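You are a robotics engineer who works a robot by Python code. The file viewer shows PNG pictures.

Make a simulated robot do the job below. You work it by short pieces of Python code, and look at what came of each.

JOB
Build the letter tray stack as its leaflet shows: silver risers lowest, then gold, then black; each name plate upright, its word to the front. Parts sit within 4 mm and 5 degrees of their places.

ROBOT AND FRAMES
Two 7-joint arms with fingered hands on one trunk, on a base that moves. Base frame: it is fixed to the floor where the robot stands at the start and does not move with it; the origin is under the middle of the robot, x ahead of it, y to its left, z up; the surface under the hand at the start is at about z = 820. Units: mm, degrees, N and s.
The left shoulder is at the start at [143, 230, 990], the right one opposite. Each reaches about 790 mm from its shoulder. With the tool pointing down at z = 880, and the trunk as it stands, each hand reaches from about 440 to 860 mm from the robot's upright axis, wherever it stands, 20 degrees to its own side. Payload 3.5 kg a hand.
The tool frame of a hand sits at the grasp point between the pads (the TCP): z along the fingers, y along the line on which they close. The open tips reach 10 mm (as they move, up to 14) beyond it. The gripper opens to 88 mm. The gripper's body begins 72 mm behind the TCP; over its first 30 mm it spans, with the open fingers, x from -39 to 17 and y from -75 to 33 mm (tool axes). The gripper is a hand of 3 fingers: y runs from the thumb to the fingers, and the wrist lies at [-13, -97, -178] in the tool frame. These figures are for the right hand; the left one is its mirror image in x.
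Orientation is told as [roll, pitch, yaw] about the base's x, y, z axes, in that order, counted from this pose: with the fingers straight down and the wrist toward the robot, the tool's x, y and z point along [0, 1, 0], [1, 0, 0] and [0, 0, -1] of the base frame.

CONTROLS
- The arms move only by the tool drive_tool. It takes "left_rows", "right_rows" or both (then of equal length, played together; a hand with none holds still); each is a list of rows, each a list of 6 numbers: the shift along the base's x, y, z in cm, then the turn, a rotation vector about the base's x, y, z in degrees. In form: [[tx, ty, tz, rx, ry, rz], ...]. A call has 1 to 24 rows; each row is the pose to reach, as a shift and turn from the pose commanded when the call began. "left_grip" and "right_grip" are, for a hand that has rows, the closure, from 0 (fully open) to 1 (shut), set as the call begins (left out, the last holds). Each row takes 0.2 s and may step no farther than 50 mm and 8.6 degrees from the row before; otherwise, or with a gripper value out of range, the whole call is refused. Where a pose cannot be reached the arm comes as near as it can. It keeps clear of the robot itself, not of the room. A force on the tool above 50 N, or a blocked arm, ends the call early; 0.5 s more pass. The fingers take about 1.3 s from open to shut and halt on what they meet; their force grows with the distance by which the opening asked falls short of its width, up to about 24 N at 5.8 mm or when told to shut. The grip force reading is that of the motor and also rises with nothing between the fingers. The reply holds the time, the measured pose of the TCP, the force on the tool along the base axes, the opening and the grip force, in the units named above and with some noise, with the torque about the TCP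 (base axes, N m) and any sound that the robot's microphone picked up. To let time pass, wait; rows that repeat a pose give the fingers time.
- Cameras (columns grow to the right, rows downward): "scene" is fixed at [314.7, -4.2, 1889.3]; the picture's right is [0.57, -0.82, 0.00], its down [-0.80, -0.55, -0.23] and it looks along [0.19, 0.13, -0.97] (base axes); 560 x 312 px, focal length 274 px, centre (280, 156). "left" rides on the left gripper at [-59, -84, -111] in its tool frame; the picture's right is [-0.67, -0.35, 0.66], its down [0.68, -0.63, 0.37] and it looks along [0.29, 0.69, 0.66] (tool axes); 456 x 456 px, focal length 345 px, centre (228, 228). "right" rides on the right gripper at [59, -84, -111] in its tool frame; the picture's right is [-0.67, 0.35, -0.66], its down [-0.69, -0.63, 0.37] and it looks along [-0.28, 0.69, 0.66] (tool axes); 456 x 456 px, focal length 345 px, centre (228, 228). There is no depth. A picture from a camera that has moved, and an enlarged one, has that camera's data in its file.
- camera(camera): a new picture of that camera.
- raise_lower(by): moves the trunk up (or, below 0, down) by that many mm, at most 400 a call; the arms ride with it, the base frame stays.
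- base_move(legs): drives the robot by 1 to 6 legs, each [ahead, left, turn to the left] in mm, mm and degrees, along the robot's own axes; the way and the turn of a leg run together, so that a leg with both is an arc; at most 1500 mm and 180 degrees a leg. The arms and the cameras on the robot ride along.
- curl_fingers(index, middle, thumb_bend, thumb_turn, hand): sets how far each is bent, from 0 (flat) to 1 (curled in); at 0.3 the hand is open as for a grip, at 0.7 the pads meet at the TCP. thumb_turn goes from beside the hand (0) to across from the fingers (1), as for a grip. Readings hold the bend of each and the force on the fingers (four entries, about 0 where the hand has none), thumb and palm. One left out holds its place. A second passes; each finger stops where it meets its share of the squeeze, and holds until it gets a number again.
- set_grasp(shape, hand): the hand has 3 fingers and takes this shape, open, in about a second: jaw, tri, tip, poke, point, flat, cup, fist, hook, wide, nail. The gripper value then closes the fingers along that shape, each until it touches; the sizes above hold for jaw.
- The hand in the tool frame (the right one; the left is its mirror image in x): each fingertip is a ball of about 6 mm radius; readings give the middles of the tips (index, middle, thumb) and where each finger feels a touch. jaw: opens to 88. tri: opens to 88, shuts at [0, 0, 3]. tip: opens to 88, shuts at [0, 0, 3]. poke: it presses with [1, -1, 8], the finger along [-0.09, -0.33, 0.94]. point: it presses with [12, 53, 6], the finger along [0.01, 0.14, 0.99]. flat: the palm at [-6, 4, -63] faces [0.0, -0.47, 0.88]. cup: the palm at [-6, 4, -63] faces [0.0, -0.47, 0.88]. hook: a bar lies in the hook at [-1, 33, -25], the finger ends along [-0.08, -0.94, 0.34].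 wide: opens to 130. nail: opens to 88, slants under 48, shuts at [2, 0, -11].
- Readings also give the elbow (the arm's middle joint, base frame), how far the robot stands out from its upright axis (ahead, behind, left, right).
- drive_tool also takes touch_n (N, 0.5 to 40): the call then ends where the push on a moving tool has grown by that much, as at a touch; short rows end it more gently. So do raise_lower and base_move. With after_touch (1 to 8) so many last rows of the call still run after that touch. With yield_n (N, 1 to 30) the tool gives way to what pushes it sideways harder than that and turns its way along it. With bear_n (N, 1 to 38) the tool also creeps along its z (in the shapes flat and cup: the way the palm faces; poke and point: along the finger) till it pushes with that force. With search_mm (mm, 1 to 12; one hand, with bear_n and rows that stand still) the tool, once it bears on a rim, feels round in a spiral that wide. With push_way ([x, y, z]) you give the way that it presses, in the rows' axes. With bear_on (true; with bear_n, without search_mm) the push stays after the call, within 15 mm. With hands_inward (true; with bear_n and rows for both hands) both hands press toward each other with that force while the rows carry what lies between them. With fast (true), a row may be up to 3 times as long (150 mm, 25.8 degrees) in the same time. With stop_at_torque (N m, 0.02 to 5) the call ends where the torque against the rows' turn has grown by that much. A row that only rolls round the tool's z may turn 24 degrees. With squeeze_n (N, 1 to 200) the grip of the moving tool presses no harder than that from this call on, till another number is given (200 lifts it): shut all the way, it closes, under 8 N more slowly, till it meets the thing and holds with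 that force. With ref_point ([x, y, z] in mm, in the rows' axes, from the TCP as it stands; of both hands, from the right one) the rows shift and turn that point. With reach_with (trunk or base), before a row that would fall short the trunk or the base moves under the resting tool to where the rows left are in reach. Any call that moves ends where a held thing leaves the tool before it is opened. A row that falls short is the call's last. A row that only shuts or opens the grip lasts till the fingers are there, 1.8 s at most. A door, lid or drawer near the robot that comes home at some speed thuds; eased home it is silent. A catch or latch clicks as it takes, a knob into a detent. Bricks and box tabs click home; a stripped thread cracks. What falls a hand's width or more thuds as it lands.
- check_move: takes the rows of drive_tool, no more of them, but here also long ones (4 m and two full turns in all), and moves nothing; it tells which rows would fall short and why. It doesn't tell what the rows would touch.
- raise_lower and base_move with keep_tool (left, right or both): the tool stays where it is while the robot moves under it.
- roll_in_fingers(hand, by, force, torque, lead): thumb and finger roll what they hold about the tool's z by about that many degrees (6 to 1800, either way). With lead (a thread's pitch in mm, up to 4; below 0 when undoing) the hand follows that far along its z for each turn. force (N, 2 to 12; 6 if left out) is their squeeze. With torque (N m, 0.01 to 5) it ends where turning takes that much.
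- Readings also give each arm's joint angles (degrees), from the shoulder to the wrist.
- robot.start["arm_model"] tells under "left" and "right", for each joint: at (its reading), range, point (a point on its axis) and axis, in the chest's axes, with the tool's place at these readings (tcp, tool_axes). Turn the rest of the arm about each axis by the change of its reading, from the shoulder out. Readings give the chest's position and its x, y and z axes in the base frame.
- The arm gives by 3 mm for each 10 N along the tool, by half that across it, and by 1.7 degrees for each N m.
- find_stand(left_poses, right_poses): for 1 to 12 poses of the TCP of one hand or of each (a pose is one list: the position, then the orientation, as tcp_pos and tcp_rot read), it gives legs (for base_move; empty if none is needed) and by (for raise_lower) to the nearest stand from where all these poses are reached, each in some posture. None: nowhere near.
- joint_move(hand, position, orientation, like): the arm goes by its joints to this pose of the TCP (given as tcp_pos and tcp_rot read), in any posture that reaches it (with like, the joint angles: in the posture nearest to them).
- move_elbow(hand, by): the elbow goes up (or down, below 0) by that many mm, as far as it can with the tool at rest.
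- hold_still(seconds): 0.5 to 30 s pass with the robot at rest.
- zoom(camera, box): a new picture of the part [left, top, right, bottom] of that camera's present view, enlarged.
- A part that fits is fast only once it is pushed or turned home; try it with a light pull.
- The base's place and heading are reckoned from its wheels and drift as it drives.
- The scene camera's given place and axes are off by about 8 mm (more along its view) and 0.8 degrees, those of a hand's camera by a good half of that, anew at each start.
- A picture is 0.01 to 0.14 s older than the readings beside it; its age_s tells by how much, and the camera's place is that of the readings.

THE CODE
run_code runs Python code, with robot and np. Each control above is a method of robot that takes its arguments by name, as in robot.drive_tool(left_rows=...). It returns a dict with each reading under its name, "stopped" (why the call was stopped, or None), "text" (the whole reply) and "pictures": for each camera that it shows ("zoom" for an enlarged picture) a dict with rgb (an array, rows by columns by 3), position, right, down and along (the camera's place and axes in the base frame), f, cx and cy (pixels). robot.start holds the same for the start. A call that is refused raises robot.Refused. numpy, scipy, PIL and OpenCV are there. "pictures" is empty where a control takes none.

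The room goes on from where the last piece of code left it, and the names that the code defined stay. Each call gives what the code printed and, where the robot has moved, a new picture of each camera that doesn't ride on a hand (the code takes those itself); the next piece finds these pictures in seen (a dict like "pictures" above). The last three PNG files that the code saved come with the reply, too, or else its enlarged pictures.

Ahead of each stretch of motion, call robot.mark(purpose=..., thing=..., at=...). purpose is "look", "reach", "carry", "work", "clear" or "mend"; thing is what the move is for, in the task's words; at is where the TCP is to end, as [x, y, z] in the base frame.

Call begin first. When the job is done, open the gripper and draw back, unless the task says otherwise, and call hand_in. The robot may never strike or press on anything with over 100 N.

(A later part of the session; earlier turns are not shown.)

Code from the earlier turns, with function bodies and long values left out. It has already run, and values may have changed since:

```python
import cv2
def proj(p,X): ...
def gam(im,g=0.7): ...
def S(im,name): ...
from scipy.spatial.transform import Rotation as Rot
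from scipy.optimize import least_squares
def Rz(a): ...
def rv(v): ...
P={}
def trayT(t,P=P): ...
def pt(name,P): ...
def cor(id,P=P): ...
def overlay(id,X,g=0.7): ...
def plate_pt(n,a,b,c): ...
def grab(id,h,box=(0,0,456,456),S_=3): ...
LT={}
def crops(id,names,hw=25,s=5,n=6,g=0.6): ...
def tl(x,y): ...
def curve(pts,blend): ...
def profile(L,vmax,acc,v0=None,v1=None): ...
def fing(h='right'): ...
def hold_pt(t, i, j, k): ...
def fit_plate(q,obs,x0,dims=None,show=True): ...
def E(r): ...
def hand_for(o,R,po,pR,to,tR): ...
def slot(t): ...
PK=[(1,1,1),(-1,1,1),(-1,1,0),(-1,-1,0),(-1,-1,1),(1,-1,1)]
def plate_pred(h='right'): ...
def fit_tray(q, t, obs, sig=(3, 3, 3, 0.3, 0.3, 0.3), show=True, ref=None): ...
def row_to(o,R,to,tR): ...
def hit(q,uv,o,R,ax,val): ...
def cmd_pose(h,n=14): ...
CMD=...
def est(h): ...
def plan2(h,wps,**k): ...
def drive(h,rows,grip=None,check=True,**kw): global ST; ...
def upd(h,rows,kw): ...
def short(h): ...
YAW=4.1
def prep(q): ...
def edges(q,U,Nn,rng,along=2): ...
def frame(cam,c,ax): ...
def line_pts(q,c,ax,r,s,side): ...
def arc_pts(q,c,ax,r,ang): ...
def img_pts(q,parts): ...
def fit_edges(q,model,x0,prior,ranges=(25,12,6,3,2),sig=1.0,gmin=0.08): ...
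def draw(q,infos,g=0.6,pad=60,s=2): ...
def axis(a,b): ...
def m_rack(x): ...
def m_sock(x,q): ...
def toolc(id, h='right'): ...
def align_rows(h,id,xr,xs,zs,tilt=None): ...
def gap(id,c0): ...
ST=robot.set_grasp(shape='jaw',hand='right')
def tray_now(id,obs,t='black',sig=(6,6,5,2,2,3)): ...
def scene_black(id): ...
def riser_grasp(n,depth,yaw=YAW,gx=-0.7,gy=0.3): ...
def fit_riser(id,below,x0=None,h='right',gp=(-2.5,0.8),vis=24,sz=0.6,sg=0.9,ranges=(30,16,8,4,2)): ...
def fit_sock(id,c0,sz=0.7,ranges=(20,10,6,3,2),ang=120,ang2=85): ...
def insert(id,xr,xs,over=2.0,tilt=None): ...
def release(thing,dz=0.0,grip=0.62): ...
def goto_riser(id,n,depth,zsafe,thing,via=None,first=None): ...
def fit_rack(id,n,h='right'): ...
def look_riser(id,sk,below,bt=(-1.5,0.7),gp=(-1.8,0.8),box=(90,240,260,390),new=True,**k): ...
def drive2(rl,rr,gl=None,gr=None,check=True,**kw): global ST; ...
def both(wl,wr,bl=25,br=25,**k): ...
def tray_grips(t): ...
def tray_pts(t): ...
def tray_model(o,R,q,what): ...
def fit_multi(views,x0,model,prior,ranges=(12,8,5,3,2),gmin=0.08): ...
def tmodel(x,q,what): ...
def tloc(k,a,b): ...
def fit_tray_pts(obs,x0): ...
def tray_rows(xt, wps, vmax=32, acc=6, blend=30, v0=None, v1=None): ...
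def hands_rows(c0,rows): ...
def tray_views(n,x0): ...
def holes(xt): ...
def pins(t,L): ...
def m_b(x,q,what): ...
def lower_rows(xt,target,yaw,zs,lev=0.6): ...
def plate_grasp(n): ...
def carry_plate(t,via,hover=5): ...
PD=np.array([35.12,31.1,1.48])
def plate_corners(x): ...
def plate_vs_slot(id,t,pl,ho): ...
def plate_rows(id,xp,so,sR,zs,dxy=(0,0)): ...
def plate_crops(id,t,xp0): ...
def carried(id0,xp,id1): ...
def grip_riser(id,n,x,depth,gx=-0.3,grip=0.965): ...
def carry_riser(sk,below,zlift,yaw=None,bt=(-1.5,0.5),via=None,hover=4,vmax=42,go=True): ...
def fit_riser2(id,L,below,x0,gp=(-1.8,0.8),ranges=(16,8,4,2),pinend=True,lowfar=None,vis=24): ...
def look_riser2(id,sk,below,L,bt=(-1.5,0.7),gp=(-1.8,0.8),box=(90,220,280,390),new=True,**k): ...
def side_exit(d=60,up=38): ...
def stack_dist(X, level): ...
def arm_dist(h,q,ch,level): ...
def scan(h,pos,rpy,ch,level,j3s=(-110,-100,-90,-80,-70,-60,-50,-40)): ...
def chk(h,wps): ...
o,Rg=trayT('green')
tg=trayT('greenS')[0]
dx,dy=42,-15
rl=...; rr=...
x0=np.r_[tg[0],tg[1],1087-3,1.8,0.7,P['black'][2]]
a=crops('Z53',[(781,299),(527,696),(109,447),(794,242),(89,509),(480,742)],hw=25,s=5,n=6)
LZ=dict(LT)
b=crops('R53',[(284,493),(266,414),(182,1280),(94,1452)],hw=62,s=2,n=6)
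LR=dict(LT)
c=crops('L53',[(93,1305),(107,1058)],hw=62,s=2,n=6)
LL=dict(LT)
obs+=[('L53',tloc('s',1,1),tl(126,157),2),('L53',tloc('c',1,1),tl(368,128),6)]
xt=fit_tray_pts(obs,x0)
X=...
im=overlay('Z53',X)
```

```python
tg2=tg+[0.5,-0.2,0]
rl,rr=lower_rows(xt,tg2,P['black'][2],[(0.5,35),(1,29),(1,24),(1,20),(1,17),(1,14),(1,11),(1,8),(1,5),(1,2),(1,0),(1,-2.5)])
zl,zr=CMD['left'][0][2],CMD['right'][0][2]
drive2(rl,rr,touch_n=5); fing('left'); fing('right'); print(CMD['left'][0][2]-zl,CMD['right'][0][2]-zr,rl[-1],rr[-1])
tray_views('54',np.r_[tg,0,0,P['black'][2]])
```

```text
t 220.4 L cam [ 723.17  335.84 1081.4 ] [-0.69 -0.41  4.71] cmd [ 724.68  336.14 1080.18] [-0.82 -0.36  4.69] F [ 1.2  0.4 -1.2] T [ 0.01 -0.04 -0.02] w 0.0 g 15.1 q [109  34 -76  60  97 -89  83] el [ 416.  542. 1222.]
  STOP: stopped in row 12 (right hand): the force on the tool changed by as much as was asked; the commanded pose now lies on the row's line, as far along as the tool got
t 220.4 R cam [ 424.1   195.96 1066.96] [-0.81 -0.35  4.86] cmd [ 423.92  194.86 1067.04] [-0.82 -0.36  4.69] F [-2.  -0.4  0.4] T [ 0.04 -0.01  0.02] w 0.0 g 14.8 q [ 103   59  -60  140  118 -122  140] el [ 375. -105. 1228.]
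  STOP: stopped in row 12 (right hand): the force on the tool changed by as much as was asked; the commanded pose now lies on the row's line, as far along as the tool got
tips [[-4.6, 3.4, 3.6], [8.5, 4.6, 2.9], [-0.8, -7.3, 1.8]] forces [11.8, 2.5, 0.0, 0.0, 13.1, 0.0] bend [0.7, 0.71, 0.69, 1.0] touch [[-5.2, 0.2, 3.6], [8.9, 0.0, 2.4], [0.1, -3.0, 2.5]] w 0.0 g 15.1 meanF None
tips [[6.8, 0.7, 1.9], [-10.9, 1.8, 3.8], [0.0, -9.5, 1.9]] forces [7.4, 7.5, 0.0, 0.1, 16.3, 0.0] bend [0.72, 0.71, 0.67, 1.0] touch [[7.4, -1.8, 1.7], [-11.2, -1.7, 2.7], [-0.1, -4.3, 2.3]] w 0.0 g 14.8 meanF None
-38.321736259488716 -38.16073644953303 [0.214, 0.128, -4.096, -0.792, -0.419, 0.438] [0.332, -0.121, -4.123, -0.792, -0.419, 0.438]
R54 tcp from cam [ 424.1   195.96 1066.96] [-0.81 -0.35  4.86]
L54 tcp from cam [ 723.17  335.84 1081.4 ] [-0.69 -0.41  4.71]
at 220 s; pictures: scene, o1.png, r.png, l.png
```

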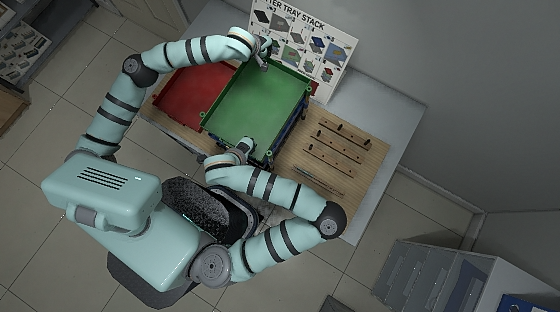

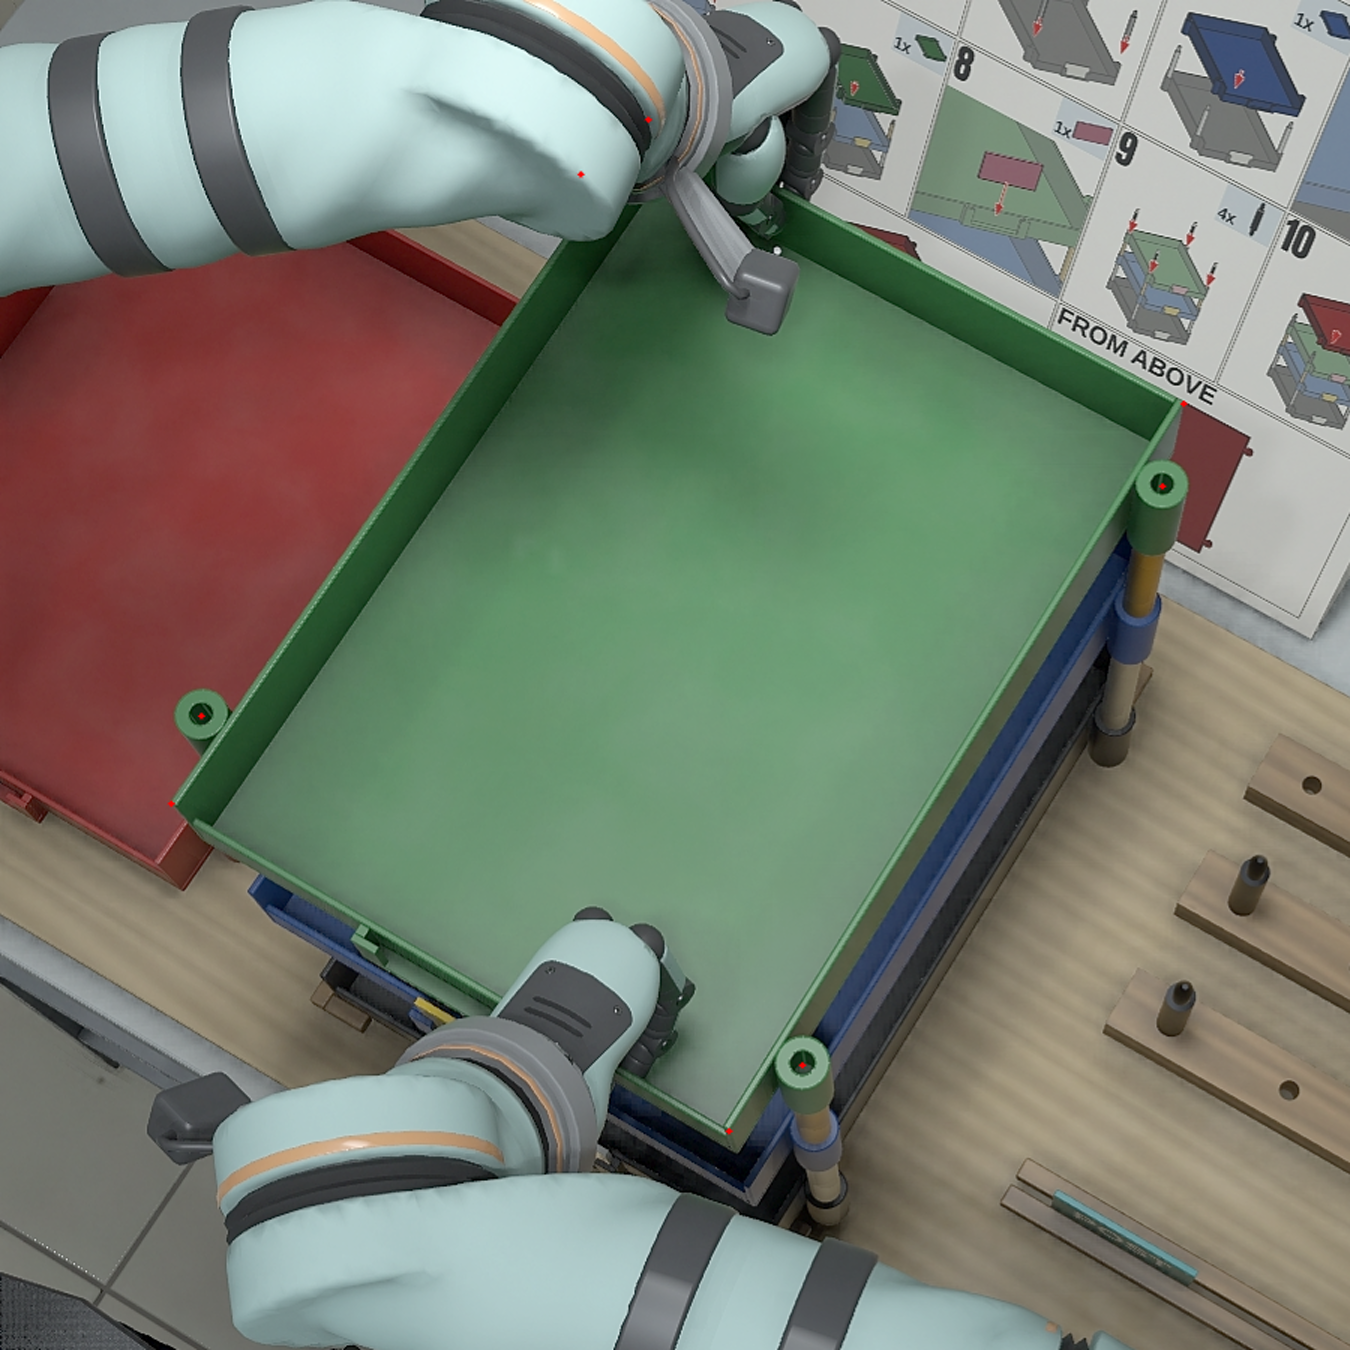

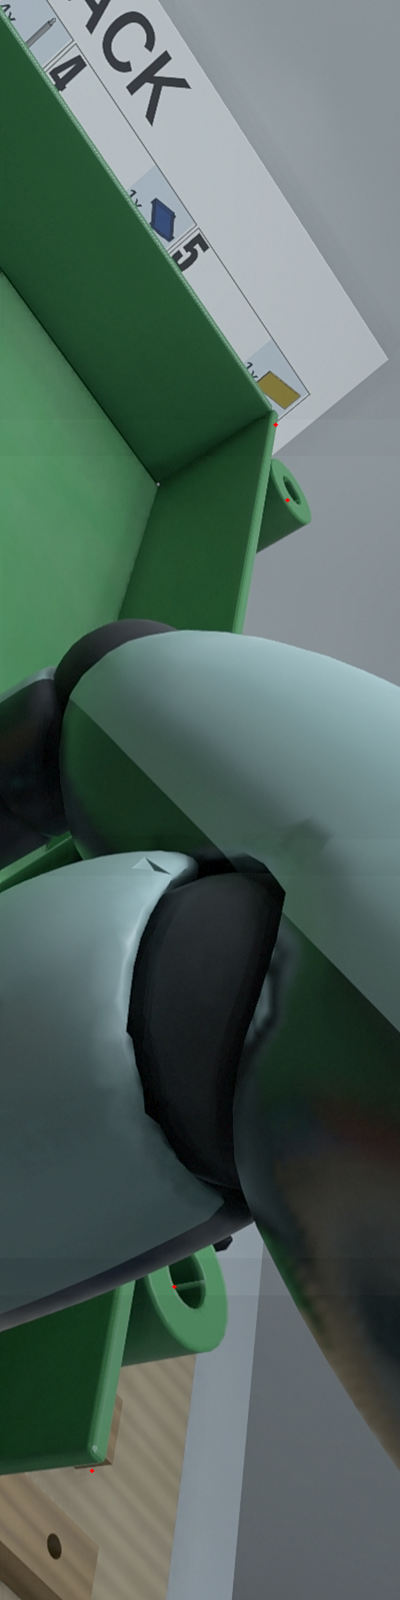

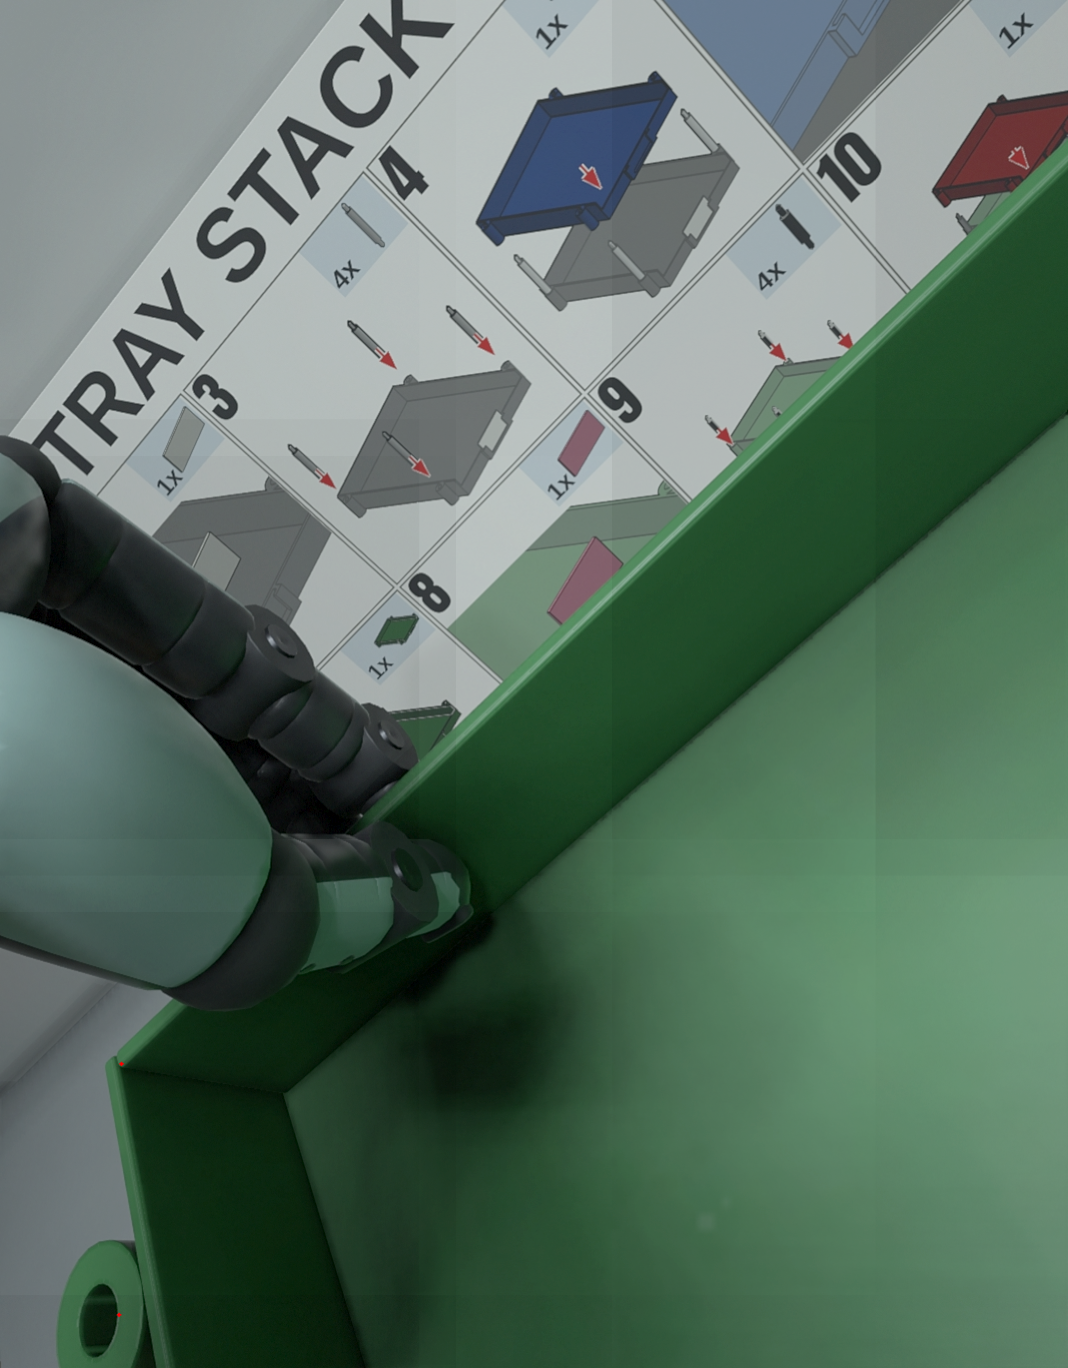

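```python
robot.mark(purpose='work',thing='green tray',at=(est('right')[0]-[0,0,3]).tolist())
r=[[0,0,-0.15,0,0,0],[0,0,-0.3,0,0,0],[0,0,-0.3,0,0,0],[0,0,-0.3,0,0,0]]
drive2(r,r,check=False); fing('left'); fing('right')
print(list(P.keys()))
```

```text
t 221.2 L cam [ 723.12  335.88 1080.73] [-0.83 -0.52  4.7 ] cmd [ 724.68  336.14 1077.18] [-0.82 -0.36  4.69] F [1.4 0.  4.9] T [-0.03 -0.04  0.02] w 0.0 g 15.6 q [109  34 -76  60  97 -88  83] el [ 416.  543. 1220.]
t 221.2 R cam [ 423.6   194.63 1065.87] [-0.8  -0.56  4.75] cmd [ 423.92  194.86 1064.04] [-0.82 -0.36  4.69] F [-1.3  0.1  5.7] T [0.   0.03 0.08] w 0.0 g 14.9 q [ 103   59  -60  140  118 -122  139] el [ 374. -105. 1228.]
tips [[-4.6, 3.4, 3.6], [8.5, 4.6, 2.9], [-0.8, -7.3, 1.8]] forces [12.4, 2.6, 0.0, 0.0, 13.5, 0.0] bend [0.7, 0.71, 0.69, 1.0] touch [[-4.9, -0.1, 3.8], [9.5, 0.0, 3.0], [0.5, -2.7, 1.8]] w 0.0 g 15.6 meanF [1.3, -0.08, 4.09]
tips [[6.8, 0.7, 1.9], [-10.9, 1.8, 3.8], [0.0, -9.5, 1.9]] forces [7.8, 7.9, 0.0, 0.0, 17.0, 0.0] bend [0.72, 0.71, 0.67, 1.0] touch [[7.4, -1.3, 1.5], [-10.4, -1.1, 2.8], [-0.1, -5.1, 2.7]] w 0.0 g 14.9 meanF [-0.85, 0.24, 5.3]
['cam_scene', 'cam_left', 'cam_right', 'zb', 'rack', 'rackp', 'rackd', 'rl', 'pin', 'black', 'blue', 'tray', 'n_L0', 'n_R0', 'bc', 'lf', 'n_L1', 'n_R1', 'lf2', 'lf3', 'ep0', 'n_L2', 'n_R2', 'tipoff', 'teal', 'yellow', 'white', 'pink', 'plate', 'n_R2p', 'n_R3', 'n_R4', 'n_R6', 'hold', 'n_R9', 'n_R11', 'n_R12', 'n_R13', 'n_R14', 'n_R15', 'n_R16', 'n_R17', 'n_R18', 'n_R19', 'n_R20', 'n_L3', 'n_R21', 'n_R22', 'n_R23', 'n_R24', 'n_R25', 'n_R26', 'n_R27', 'n_R28', 'n_R29', 'n_R30', 'n_R31', 'n_R32', 'n_L4', 'n_R33', 'n_L5', 'n_R34', 'n_L34', 'n_R35', 'n_L35', 'green', 'red', 'blueS', 'n_R36', 'n_R37', 'n_R38', 'n_R39', 'n_R40', 'n_R41', 'n_R42', 'n_R43',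 'n_R44', 'n_R45', 'n_R46', 'n_R47', 'n_R48', 'n_R49', 'n_R50', 'n_R51', 'greenS', 'redS', 'n_R52', 'n_L52', 'n_R53', 'n_L53', 'n_R54', 'n_L54']
at 221 s; pictures: scene
```

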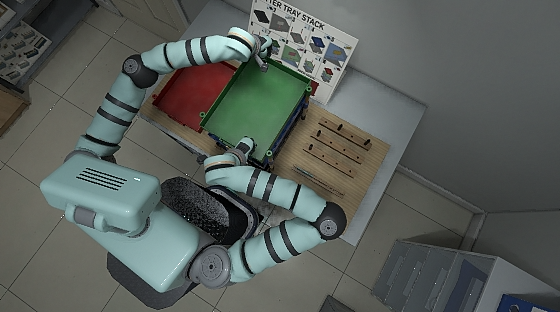

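```python
robot.mark(purpose='clear',thing='green tray',at=(est('right')[0]+[0,0,55]).tolist())
r=[[0,0,0.2,0,0,0],[0,0,0.35,0,0,0],[0,0,0.4,0,0,0]]
drive2(r,r,0.68,0.68,check=False); fing('left'); fing('right')
ol,orr=est('left')[0],est('right')[0]; gl,gr=tray_grips('red'); g=plate_grasp('pink'); print(g,P['pink'])
THING='pink FILE name plate'
robot.mark(purpose='reach',thing=THING,at=g.tolist())
wl=[(ol+[0,0,48],None),([715,560,1128],[0,0,YAW]),([gl[0],gl[1],1010],None),(gl+[0,0,50],None)]
wr=[(orr+[0,0,56],None),([464,50,1120],[0,0,YAW]),([g[0]+2,g[1],935],None),(g+[0,0,3],None)]
rl,rr=both(wl,wr,[16,50,40],[16,50,35],vmax=42,acc=9)
print(len(rl))
drive2(rl,rr)
grab('R55','right',(60,170,300,410),4)
q=cor('R55'); print(PK,PD)
```

```text
t 222.3 L cam [ 723.49  336.65 1082.29] [-0.68 -0.33  4.64] cmd [ 724.68  336.14 1081.18] [-0.82 -0.36  4.69] F [0.3 0.4 0.2] T [0.01 0.02 0.02] w 18.9 g 0.1 q [109  34 -76  60  97 -89  83] el [ 416.  540. 1223.]
t 222.3 R cam [ 424.48  195.61 1068.22] [-0.82 -0.38  4.78] cmd [ 423.92  194.86 1068.04] [-0.82 -0.36  4.69] F [ 0.2  0.1 -0.6] T [-0.01  0.02 -0.01] w 20.5 g 0.0 q [ 103   59  -60  140  118 -122  140] el [ 372. -107. 1229.]
tips [[-5.3, 16.6, 2.3], [9.0, 15.8, 2.3], [1.1, -17.6, 3.1]] forces [0.1, 0.0, 0.1, 0.1, 0.0, 0.0] bend [0.6, 0.61, 0.6, 1.0] touch None w 18.9 g 0.1 meanF None
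tips [[6.5, 13.8, 3.0], [-11.4, 14.3, 1.5], [0.0, -20.0, 2.1]] forces [0.0, 0.0, 0.0, 0.0, 0.0, 0.0] bend [0.63, 0.63, 0.6, 1.0] touch None w 20.5 g 0.0 meanF None
[ 455.37 -108.25  856.8 ] [ 454.87 -108.29    3.96]
17
t 226.8 L cam [705.46 652.39 911.51] [-0.05 -0.11  4.03] cmd [705.46 653.08 909.5 ] [-0.   0.   4.1] F [ 0.4 -0.1 -0.3] T [ 0.01 -0.05 -0.01] w 28.6 g 0.1 q [ 76  68 -69  73  87 -58  50] el [ 330.  734. 1130.]
t 226.8 R cam [ 455.09 -108.86  861.01] [-0.03 -0.12  4.36] cmd [ 454.57 -108.24  860.5 ] [-0.   0.   4.1] F [-0.4 -0.2  0.6] T [ 0.02  0.02 -0.01] w 27.0 g 0.1 q [ 29 108 -50 128  52 -35  75] el [ 153. -249. 1207.]
R55 tcp from cam [ 455.09 -108.86  861.01] [-0.03 -0.12  4.36]
[(1, 1, 1), (-1, 1, 1), (-1, 1, 0), (-1, -1, 0), (-1, -1, 1), (1, -1, 1)] [35.12 31.1   1.48]
at 227 s; pictures: scene, 1541_zoom.png, 1542_zoom.png, 1543_zoom.png
```

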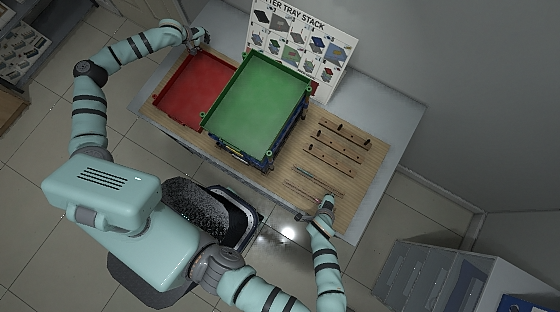

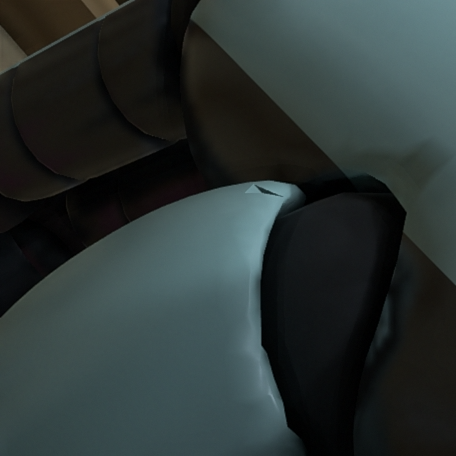

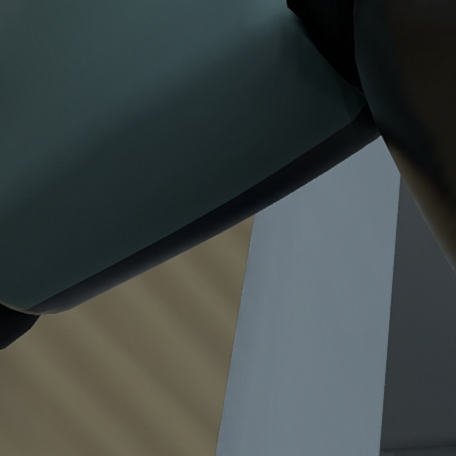

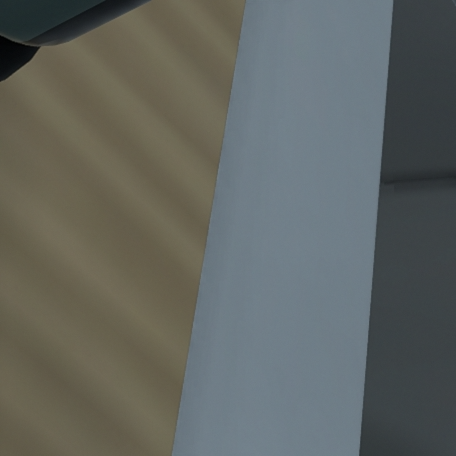

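```python
X=[pt(plate_pt('pink',*k),P) for k in PK]
S(overlay('R55',X),'a.png')
```

```text
at 227 s; pictures: a.png
```

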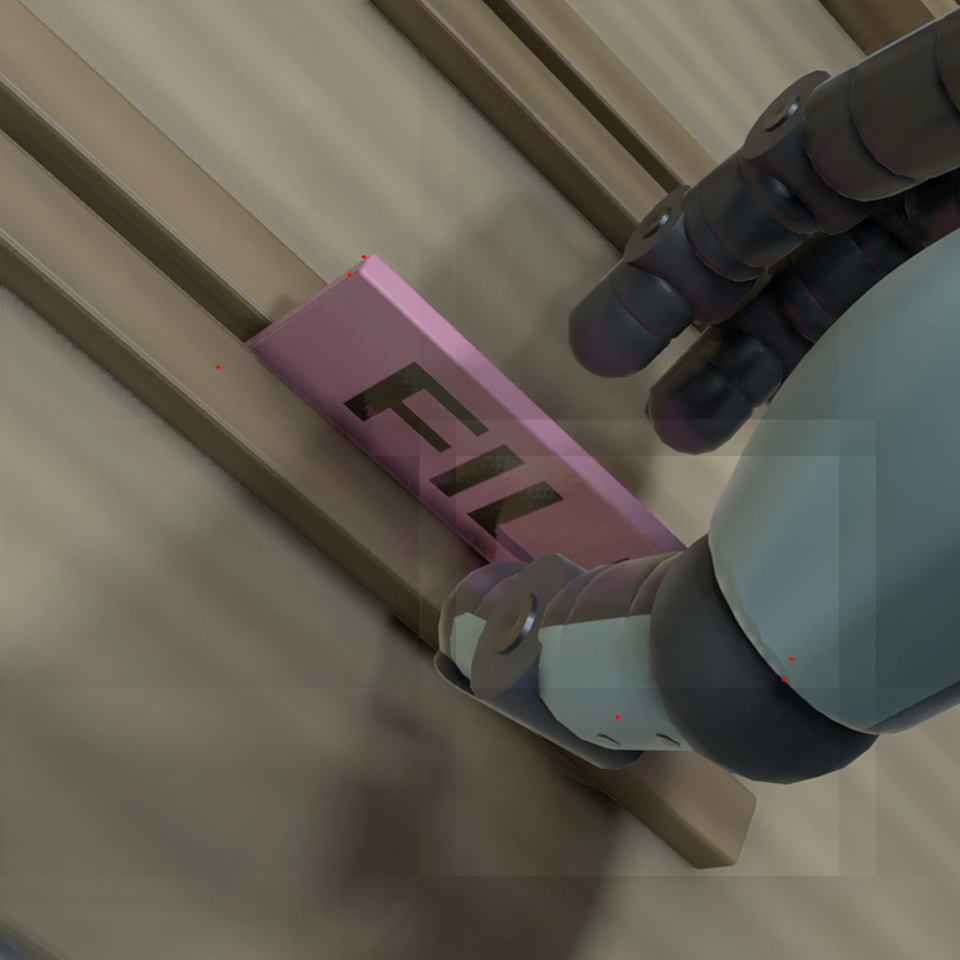

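```python
drive('right',[[0,0,-0.2,0,0,0]]+[[0,0,-0.32,0,0,0]]*9,grip=1.0,squeeze_n=9,check=False); fing()
assert ST['right_finger forces'][4]>4
print(slot('greenS'))
carry_plate('greenS',[[464,-30,1050],[458,65,1140]])
grab('R56','right',(60,170,300,410),6); S(cv2.resize(gam(cor('R56')['rgb'],0.7),None,fx=2/3,fy=2/3,interpolation=cv2.INTER_AREA),'a.png')
```

```text
t 228.9 R cam [ 457.02 -108.16  857.97] [-0.06 -0.21  4.32] cmd [ 454.57 -108.24  857.3 ] [-0.   0.   4.1] F [ 0.7 -0.6  0.1] T [-0.02 -0.01 -0.02] w 0.1 g 9.2 q [ 28 107 -50 128  51 -35  75] el [ 155. -249. 1203.]
tips [[5.3, 3.1, 2.8], [-8.2, 3.0, 3.3], [-0.3, -8.3, 1.4]] forces [6.8, 2.2, 0.1, 0.0, 8.0, 0.1] bend [0.7, 0.71, 0.67, 1.0] touch [[4.9, -1.3, 4.0], [-8.8, -2.4, 2.8], [0.3, -5.4, 1.7]] w 0.1 g 9.2 meanF [0.3, 0.34, 0.39]
[ 413.99  253.62 1070.13]
19
t 233.8 R cam [ 414.27  254.43 1102.42] [0.2  0.12 4.35] cmd [ 412.59  253.58 1103.83] [-0.    0.    4.28] F [ 0.  -0.2 -0.5] T [ 0.    0.03 -0.01] w 0.1 g 9.2 q [ 115   49  -63  132  125 -122  145] el [ 388.  -45. 1272.]
tips [[3.9, 1.9, 2.5], [-8.2, 3.0, 3.3], [0.0, -8.1, 2.2]] forces [5.4, 2.5, 0.0, 0.0, 7.8, 0.0] bend [0.7, 0.71, 0.67, 1.0] touch [[3.9, -0.4, 3.4], [-9.5, -0.8, 3.2], [0.1, -4.6, 1.5]] w 0.1 g 9.2 meanF None
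R56 tcp from cam [ 414.27  254.43 1102.42] [0.2  0.12 4.35]
at 234 s; pictures: scene, a.png
```

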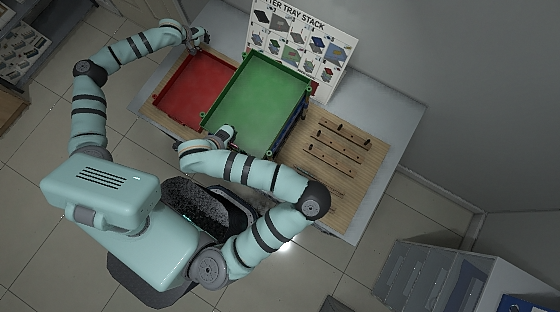

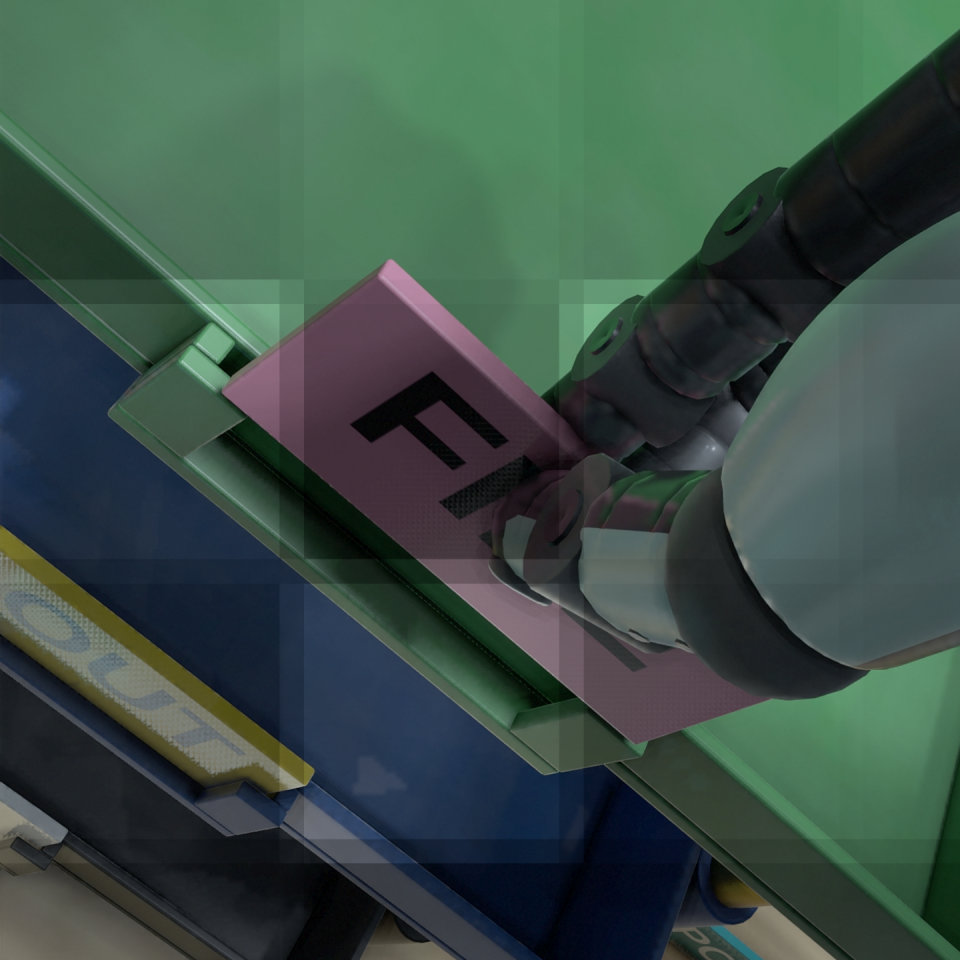

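```python
q=cor('R56')
hk=[(0,2,1),(2,2,1),(2,2,0),(2,3,2),(2,-3,2),(2,-2,0),(2,-2,1),(1,3,1)]
hu=[proj(q,pt(hold_pt('greenS',*k),P)) for k in hk]
cs=[(578,403),(333,585),(957,1115),(1150,1050)]+[tuple(u) for u in hu]
S(crops('R56',cs,hw=40,s=4,n=4,g=0.6),'c.png'); print(P['hold'])
```

```text
[ 3.85  2.83 35.76 39.54 29.27 21.63  3.82]
at 234 s; pictures: c.png
```

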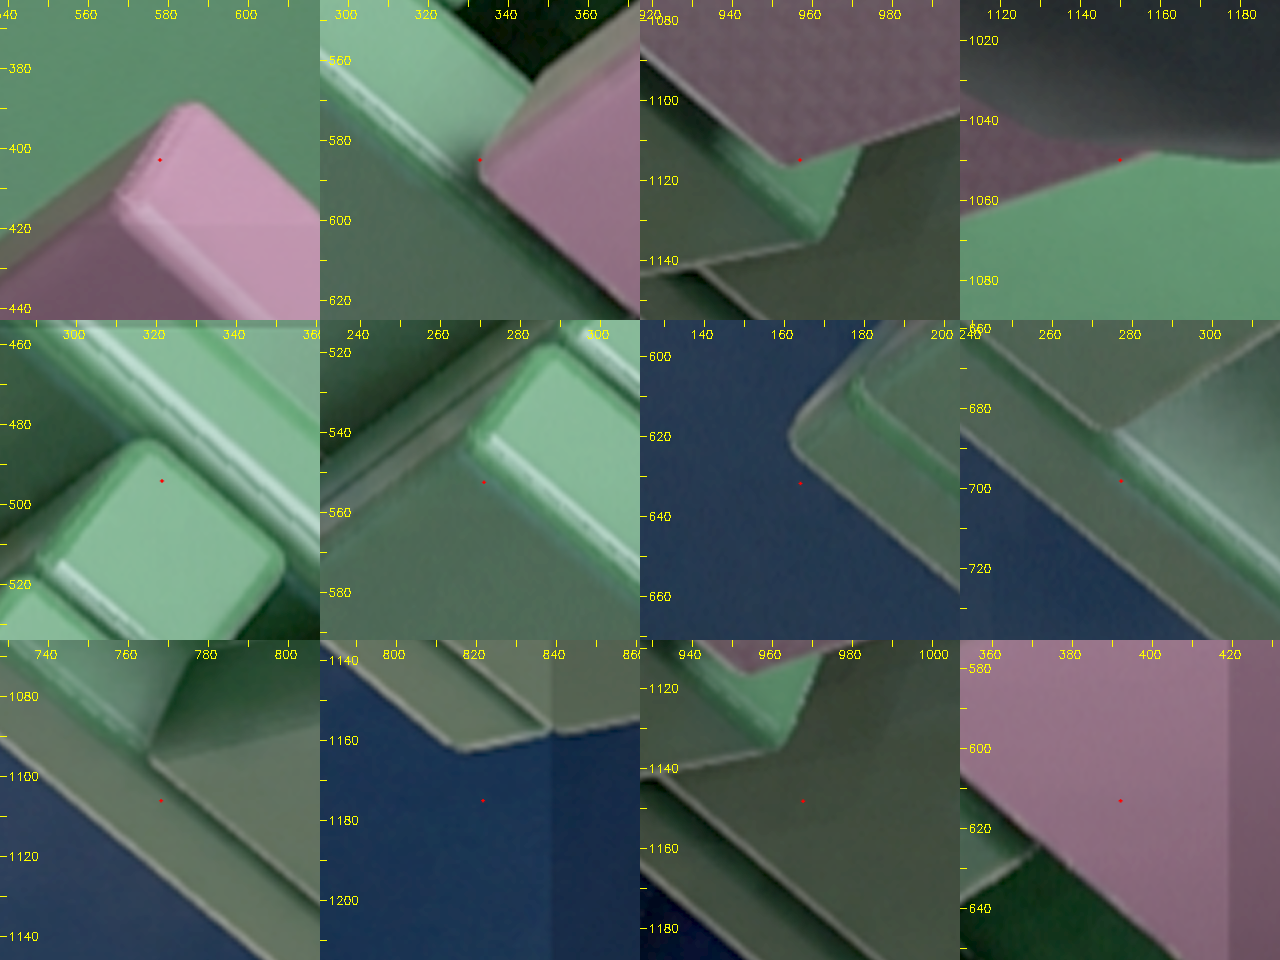

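```python
def plate_vs_slot2(id,t,pl,ho,lines=()):
    q=cor(id); o,R=toolc(id)
    obs=[(tl(*c),i) for i,c in enumerate(pl) if c is not None]
    def f(x):
        U=proj(q,plate_corners(x)); r=[(U[i]-u)/1.5 for u,i in obs]
        for u,i,j in lines:
            d=U[j]-U[i]; d/=np.linalg.norm(d); e=np.array(u)-U[i]; r.append([(d[0]*e[1]-d[1]*e[0])/1.2])
        return np.concatenate(r)
    s=least_squares(f,[*(o+[0,0,-28]),0,0,4]); xp=s.x
    print('plate',xp,'res',np.round(s.fun,1),'sd',np.sqrt(np.diag(np.linalg.inv(s.jac.T@s.jac))))
    dx=fit_tray(q,t,[(tl(*c),hold_pt(t,*k)) for c,k in ho],ref=slot(t),sig=(3,3,3,.3,.3,.3))
    sR=rv(dx[3:])@trayT(t)[1]; so=slot(t)+dx[:3]
    print('plate in slot frame',(xp[:3]-so)@sR,Rot.from_matrix(sR.T@E(xp[3:])).as_euler('xyz',degrees=True),'in tool',(xp[:3]-o)@R)
    print('tips in plate frame',((o+np.array(ST['right_fingertips'])@R.T-xp[:3])@E(xp[3:])).round(1).tolist())
    return xp,so,sR
pl=[(190,95),(112,207),(476,175),(788,169),None,None]
ho=[((146,433),(0,2,1)),((464,438),(2,2,1)),((786,440),(2,2,0)),((1108,434),(2,3,2)),((148,760),(2,-3,2)),((462,755),(2,-2,0)),((779,750),(2,-2,1))]
xp,so,sR=plate_vs_slot2('R56','greenS',pl,ho,[(tl(1120,162),3,4)])
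C=plate_corners(xp); X=[C[i]+(C[j]-C[i])*f for i,j in[(0,5),(1,4),(1,2),(2,3),(3,4)] for f in np.linspace(0,1,12)]
S(overlay('R56',X)[350:1200,120:1250],'a.png')
```

```text
plate [ 410.39  252.94 1072.78    0.64    7.54    4.97] res [-0.5  0.9  0.5 -0.5 -0.2 -0.5  0.3  0.4  0.3] sd [0.23 0.15 0.39 0.21 0.28 0.23]
shift [ 0.65  0.84 -0.33] turn [-0.05 -0.01 -0.01] rms 0.6965510848533698 sd [0.17 0.07 0.3  0.2  0.22 0.13]
plate in slot frame [-4.35 -1.2   2.98] [0.69 7.55 0.71] in tool [-1.29 -3.92 29.64]
tips in plate frame [[2.3, 5.3, 27.6], [3.4, -6.8, 27.1], [-7.7, 1.5, 26.7]]
at 234 s; pictures: a.png
```

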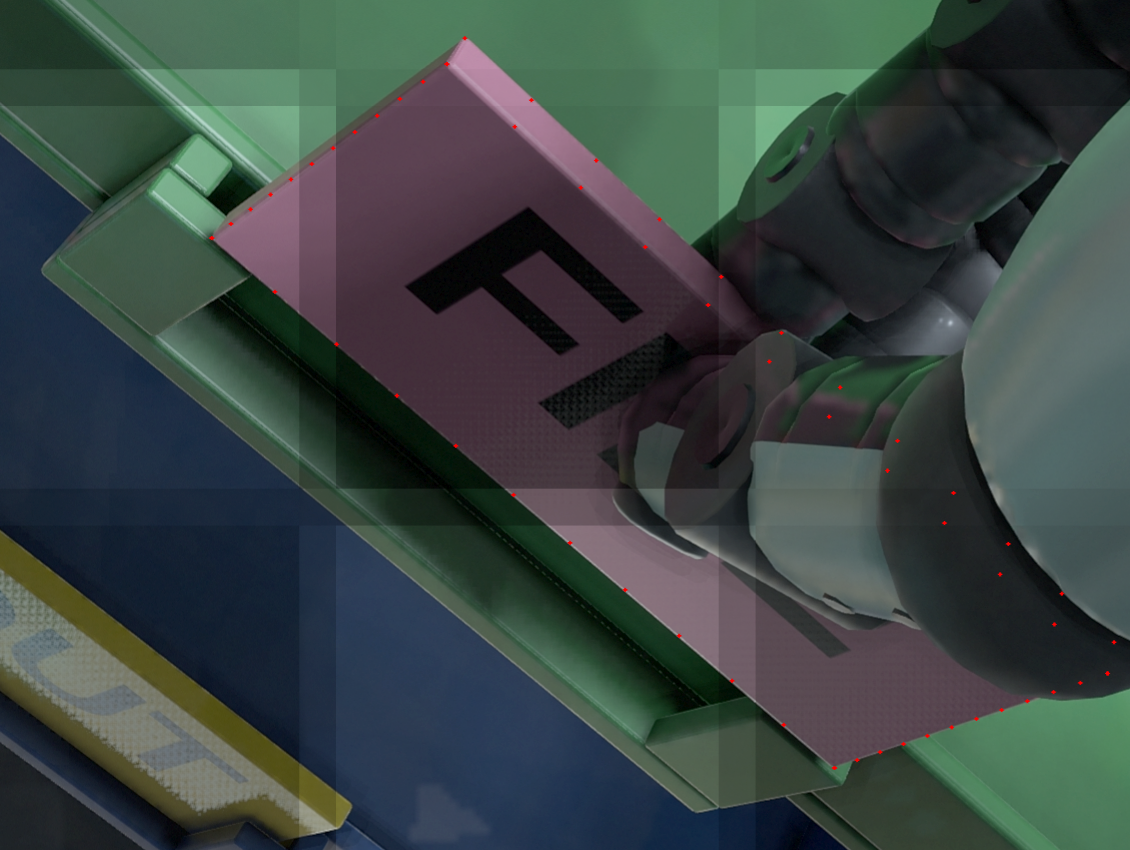

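```python
rows=plate_rows('R56',xp,so,sR,[(0.35,3.1),(0.75,3.0),(1,2.6)],dxy=(-0.1,0))
drive('right',rows); fing()
grab('R57','right',(60,170,300,410),6)
xp0=carried('R56',xp,'R57'); q=cor('R57'); uv=proj(q,plate_corners(xp0))
hk=[(0,2,1),(2,2,1),(2,2,0),(2,3,2),(2,-3,2),(2,-2,0),(2,-2,1)]
hu=[proj(q,pt(hold_pt('greenS',*k),P)+so-slot('greenS')) for k in hk]
cs=[tuple((uv[0]+uv[1])/2),tuple(uv[2]),tuple(uv[3]),tuple(uv[3]+(uv[4]-uv[3])*0.7)]+[tuple(u) for u in hu]+[tuple((uv[4]+uv[5])/2)]
S(crops('R57',cs,hw=40,s=4,n=4,g=0.6),'c.png')
```

```text
t 234.7 R cam [ 413.61  254.63 1103.64] [-0.34 -7.58  3.94] cmd [ 412.81  255.11 1103.71] [-0.6  -7.56  3.66] F [ 0.   0.3 -0.4] T [0.01 0.   0.01] w 0.1 g 9.3 q [ 118   48  -66  136  120 -124  152] el [ 381.  -35. 1285.]
tips [[3.9, 1.9, 2.5], [-8.2, 3.0, 3.3], [0.0, -8.1, 2.2]] forces [5.4, 2.3, 0.0, 0.0, 7.8, 0.0] bend [0.7, 0.71, 0.67, 1.0] touch [[3.1, -0.6, 3.0], [-8.7, -0.8, 3.3], [-0.3, -4.0, 1.3]] w 0.1 g 9.3 meanF None
R57 tcp from cam [ 413.61  254.63 1103.64] [-0.34 -7.58  3.94]
at 235 s; pictures: scene, c.png
```

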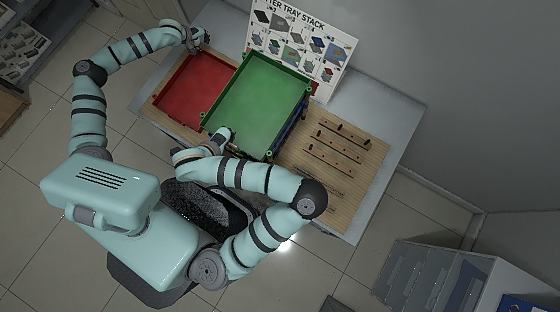

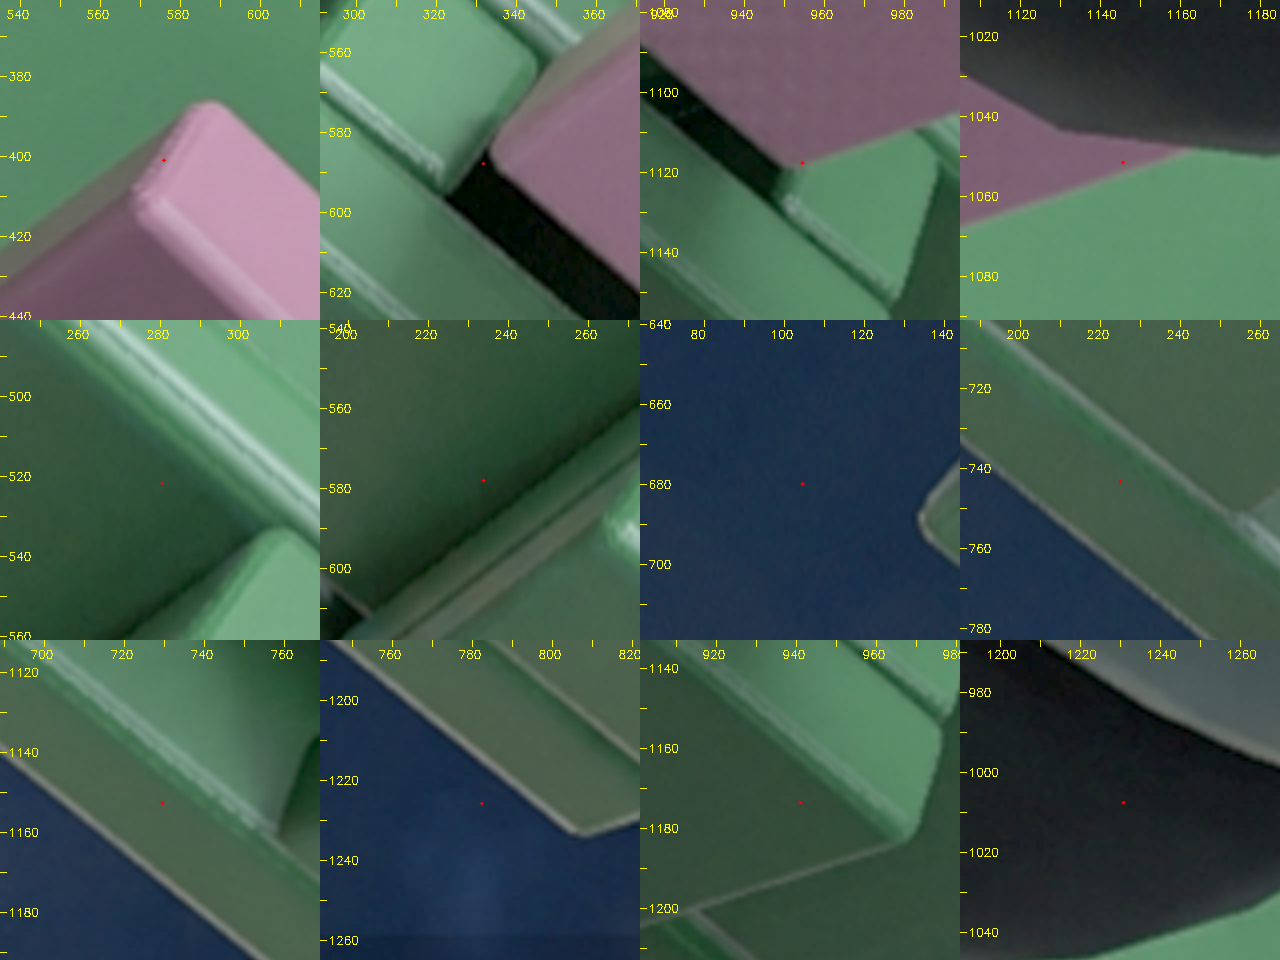

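```python
pl=[(208,95),(130,203),(484,156),(790,172),None,None]
ho=[((275,523),(0,2,1)),((598,522),(2,2,1)),((915,520),(2,2,0)),((1237,514),(2,3,2)),((277,838),(2,-3,2)),((580,840),(2,-2,0)),((908,843),(2,-2,1))]
xp,so,sR=plate_vs_slot2('R57','greenS',pl,ho,[(tl(1150,161),3,4)])
print(np.round(plate_rows('R57',xp,so,sR,[(0.7,2),(1,1.3),(1,0),(1,-2),(1,-5),(1,-9),(1,-13),(1,-17),(1,-20)],dxy=(-0.1,0)),2))
```

```text
plate [ 413.62  253.27 1073.73    0.17   -0.      4.12] res [-0.4  0.6  0.5 -0.3 -0.1 -0.4  0.2  0.3  0.2] sd [0.28 0.15 0.35 0.18 0.28 0.23]
shift [ 0.78 -1.17  1.14] turn [-0.09 -0.21 -0.06] rms 0.8865853317968877 sd [0.2  0.07 0.28 0.19 0.22 0.14]
plate in slot frame [-1.08  0.9   2.47] [ 0.28  0.2  -0.1 ] in tool [-1.19 -4.03 29.64]
tips in plate frame [[2.3, 5.3, 27.6], [3.5, -6.8, 27.1], [-7.6, 1.4, 26.7]]
[[ 0.06 -0.05 -0.05 -0.18 -0.15  0.07]
 [ 0.09 -0.07 -0.12 -0.26 -0.22  0.1 ]
 [ 0.09 -0.07 -0.25 -0.26 -0.22  0.1 ]
 [ 0.1  -0.07 -0.45 -0.26 -0.22  0.1 ]
 [ 0.1  -0.07 -0.75 -0.26 -0.22  0.1 ]
 [ 0.1  -0.07 -1.15 -0.26 -0.22  0.1 ]
 [ 0.1  -0.07 -1.55 -0.26 -0.22  0.1 ]
 [ 0.1  -0.07 -1.95 -0.26 -0.22  0.1 ]
 [ 0.1  -0.07 -2.25 -0.26 -0.22  0.1 ]]
at 235 s; pictures: none, as the robot has not moved
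```

```python
rows=plate_rows('R57',xp,so,sR,[(0.7,2.1),(1,1.4),(1,0),(1,-2),(1,-5),(1,-9),(1,-13),(1,-17),(1,-20)],dxy=(-0.1,0))
z=CMD['right'][0][2]
drive('right',rows,touch_n=5); fing(); print('down',z-CMD['right'][0][2])
p=grab('R58','right',(60,170,300,410),4); S(gam(p['rgb'],0.7),'a.png')
```

```text
t 236.8 R cam [ 413.13  253.77 1081.58] [-0.72 -7.84  4.02] cmd [ 413.82  254.38 1081.24] [-0.88 -7.76  3.8 ] F [0.  0.6 4.2] T [0.01 0.02 0.  ] w 0.1 g 8.6 q [ 115   47  -68  138  117 -125  154] el [ 389.  -35. 1271.]
tips [[3.9, 1.9, 2.5], [-8.2, 3.0, 3.3], [0.0, -8.1, 2.2]] forces [6.0, 2.8, 0.0, 0.1, 8.4, 0.1] bend [0.7, 0.71, 0.68, 1.0] touch [[4.4, -1.5, 2.9], [-9.7, -0.4, 3.0], [-0.3, -3.6, 2.5]] w 0.1 g 8.6 meanF None
down 22.470000000000027
R58 tcp from cam [ 413.13  253.77 1081.58] [-0.72 -7.84  4.02]
at 237 s; pictures: scene, a.png
```

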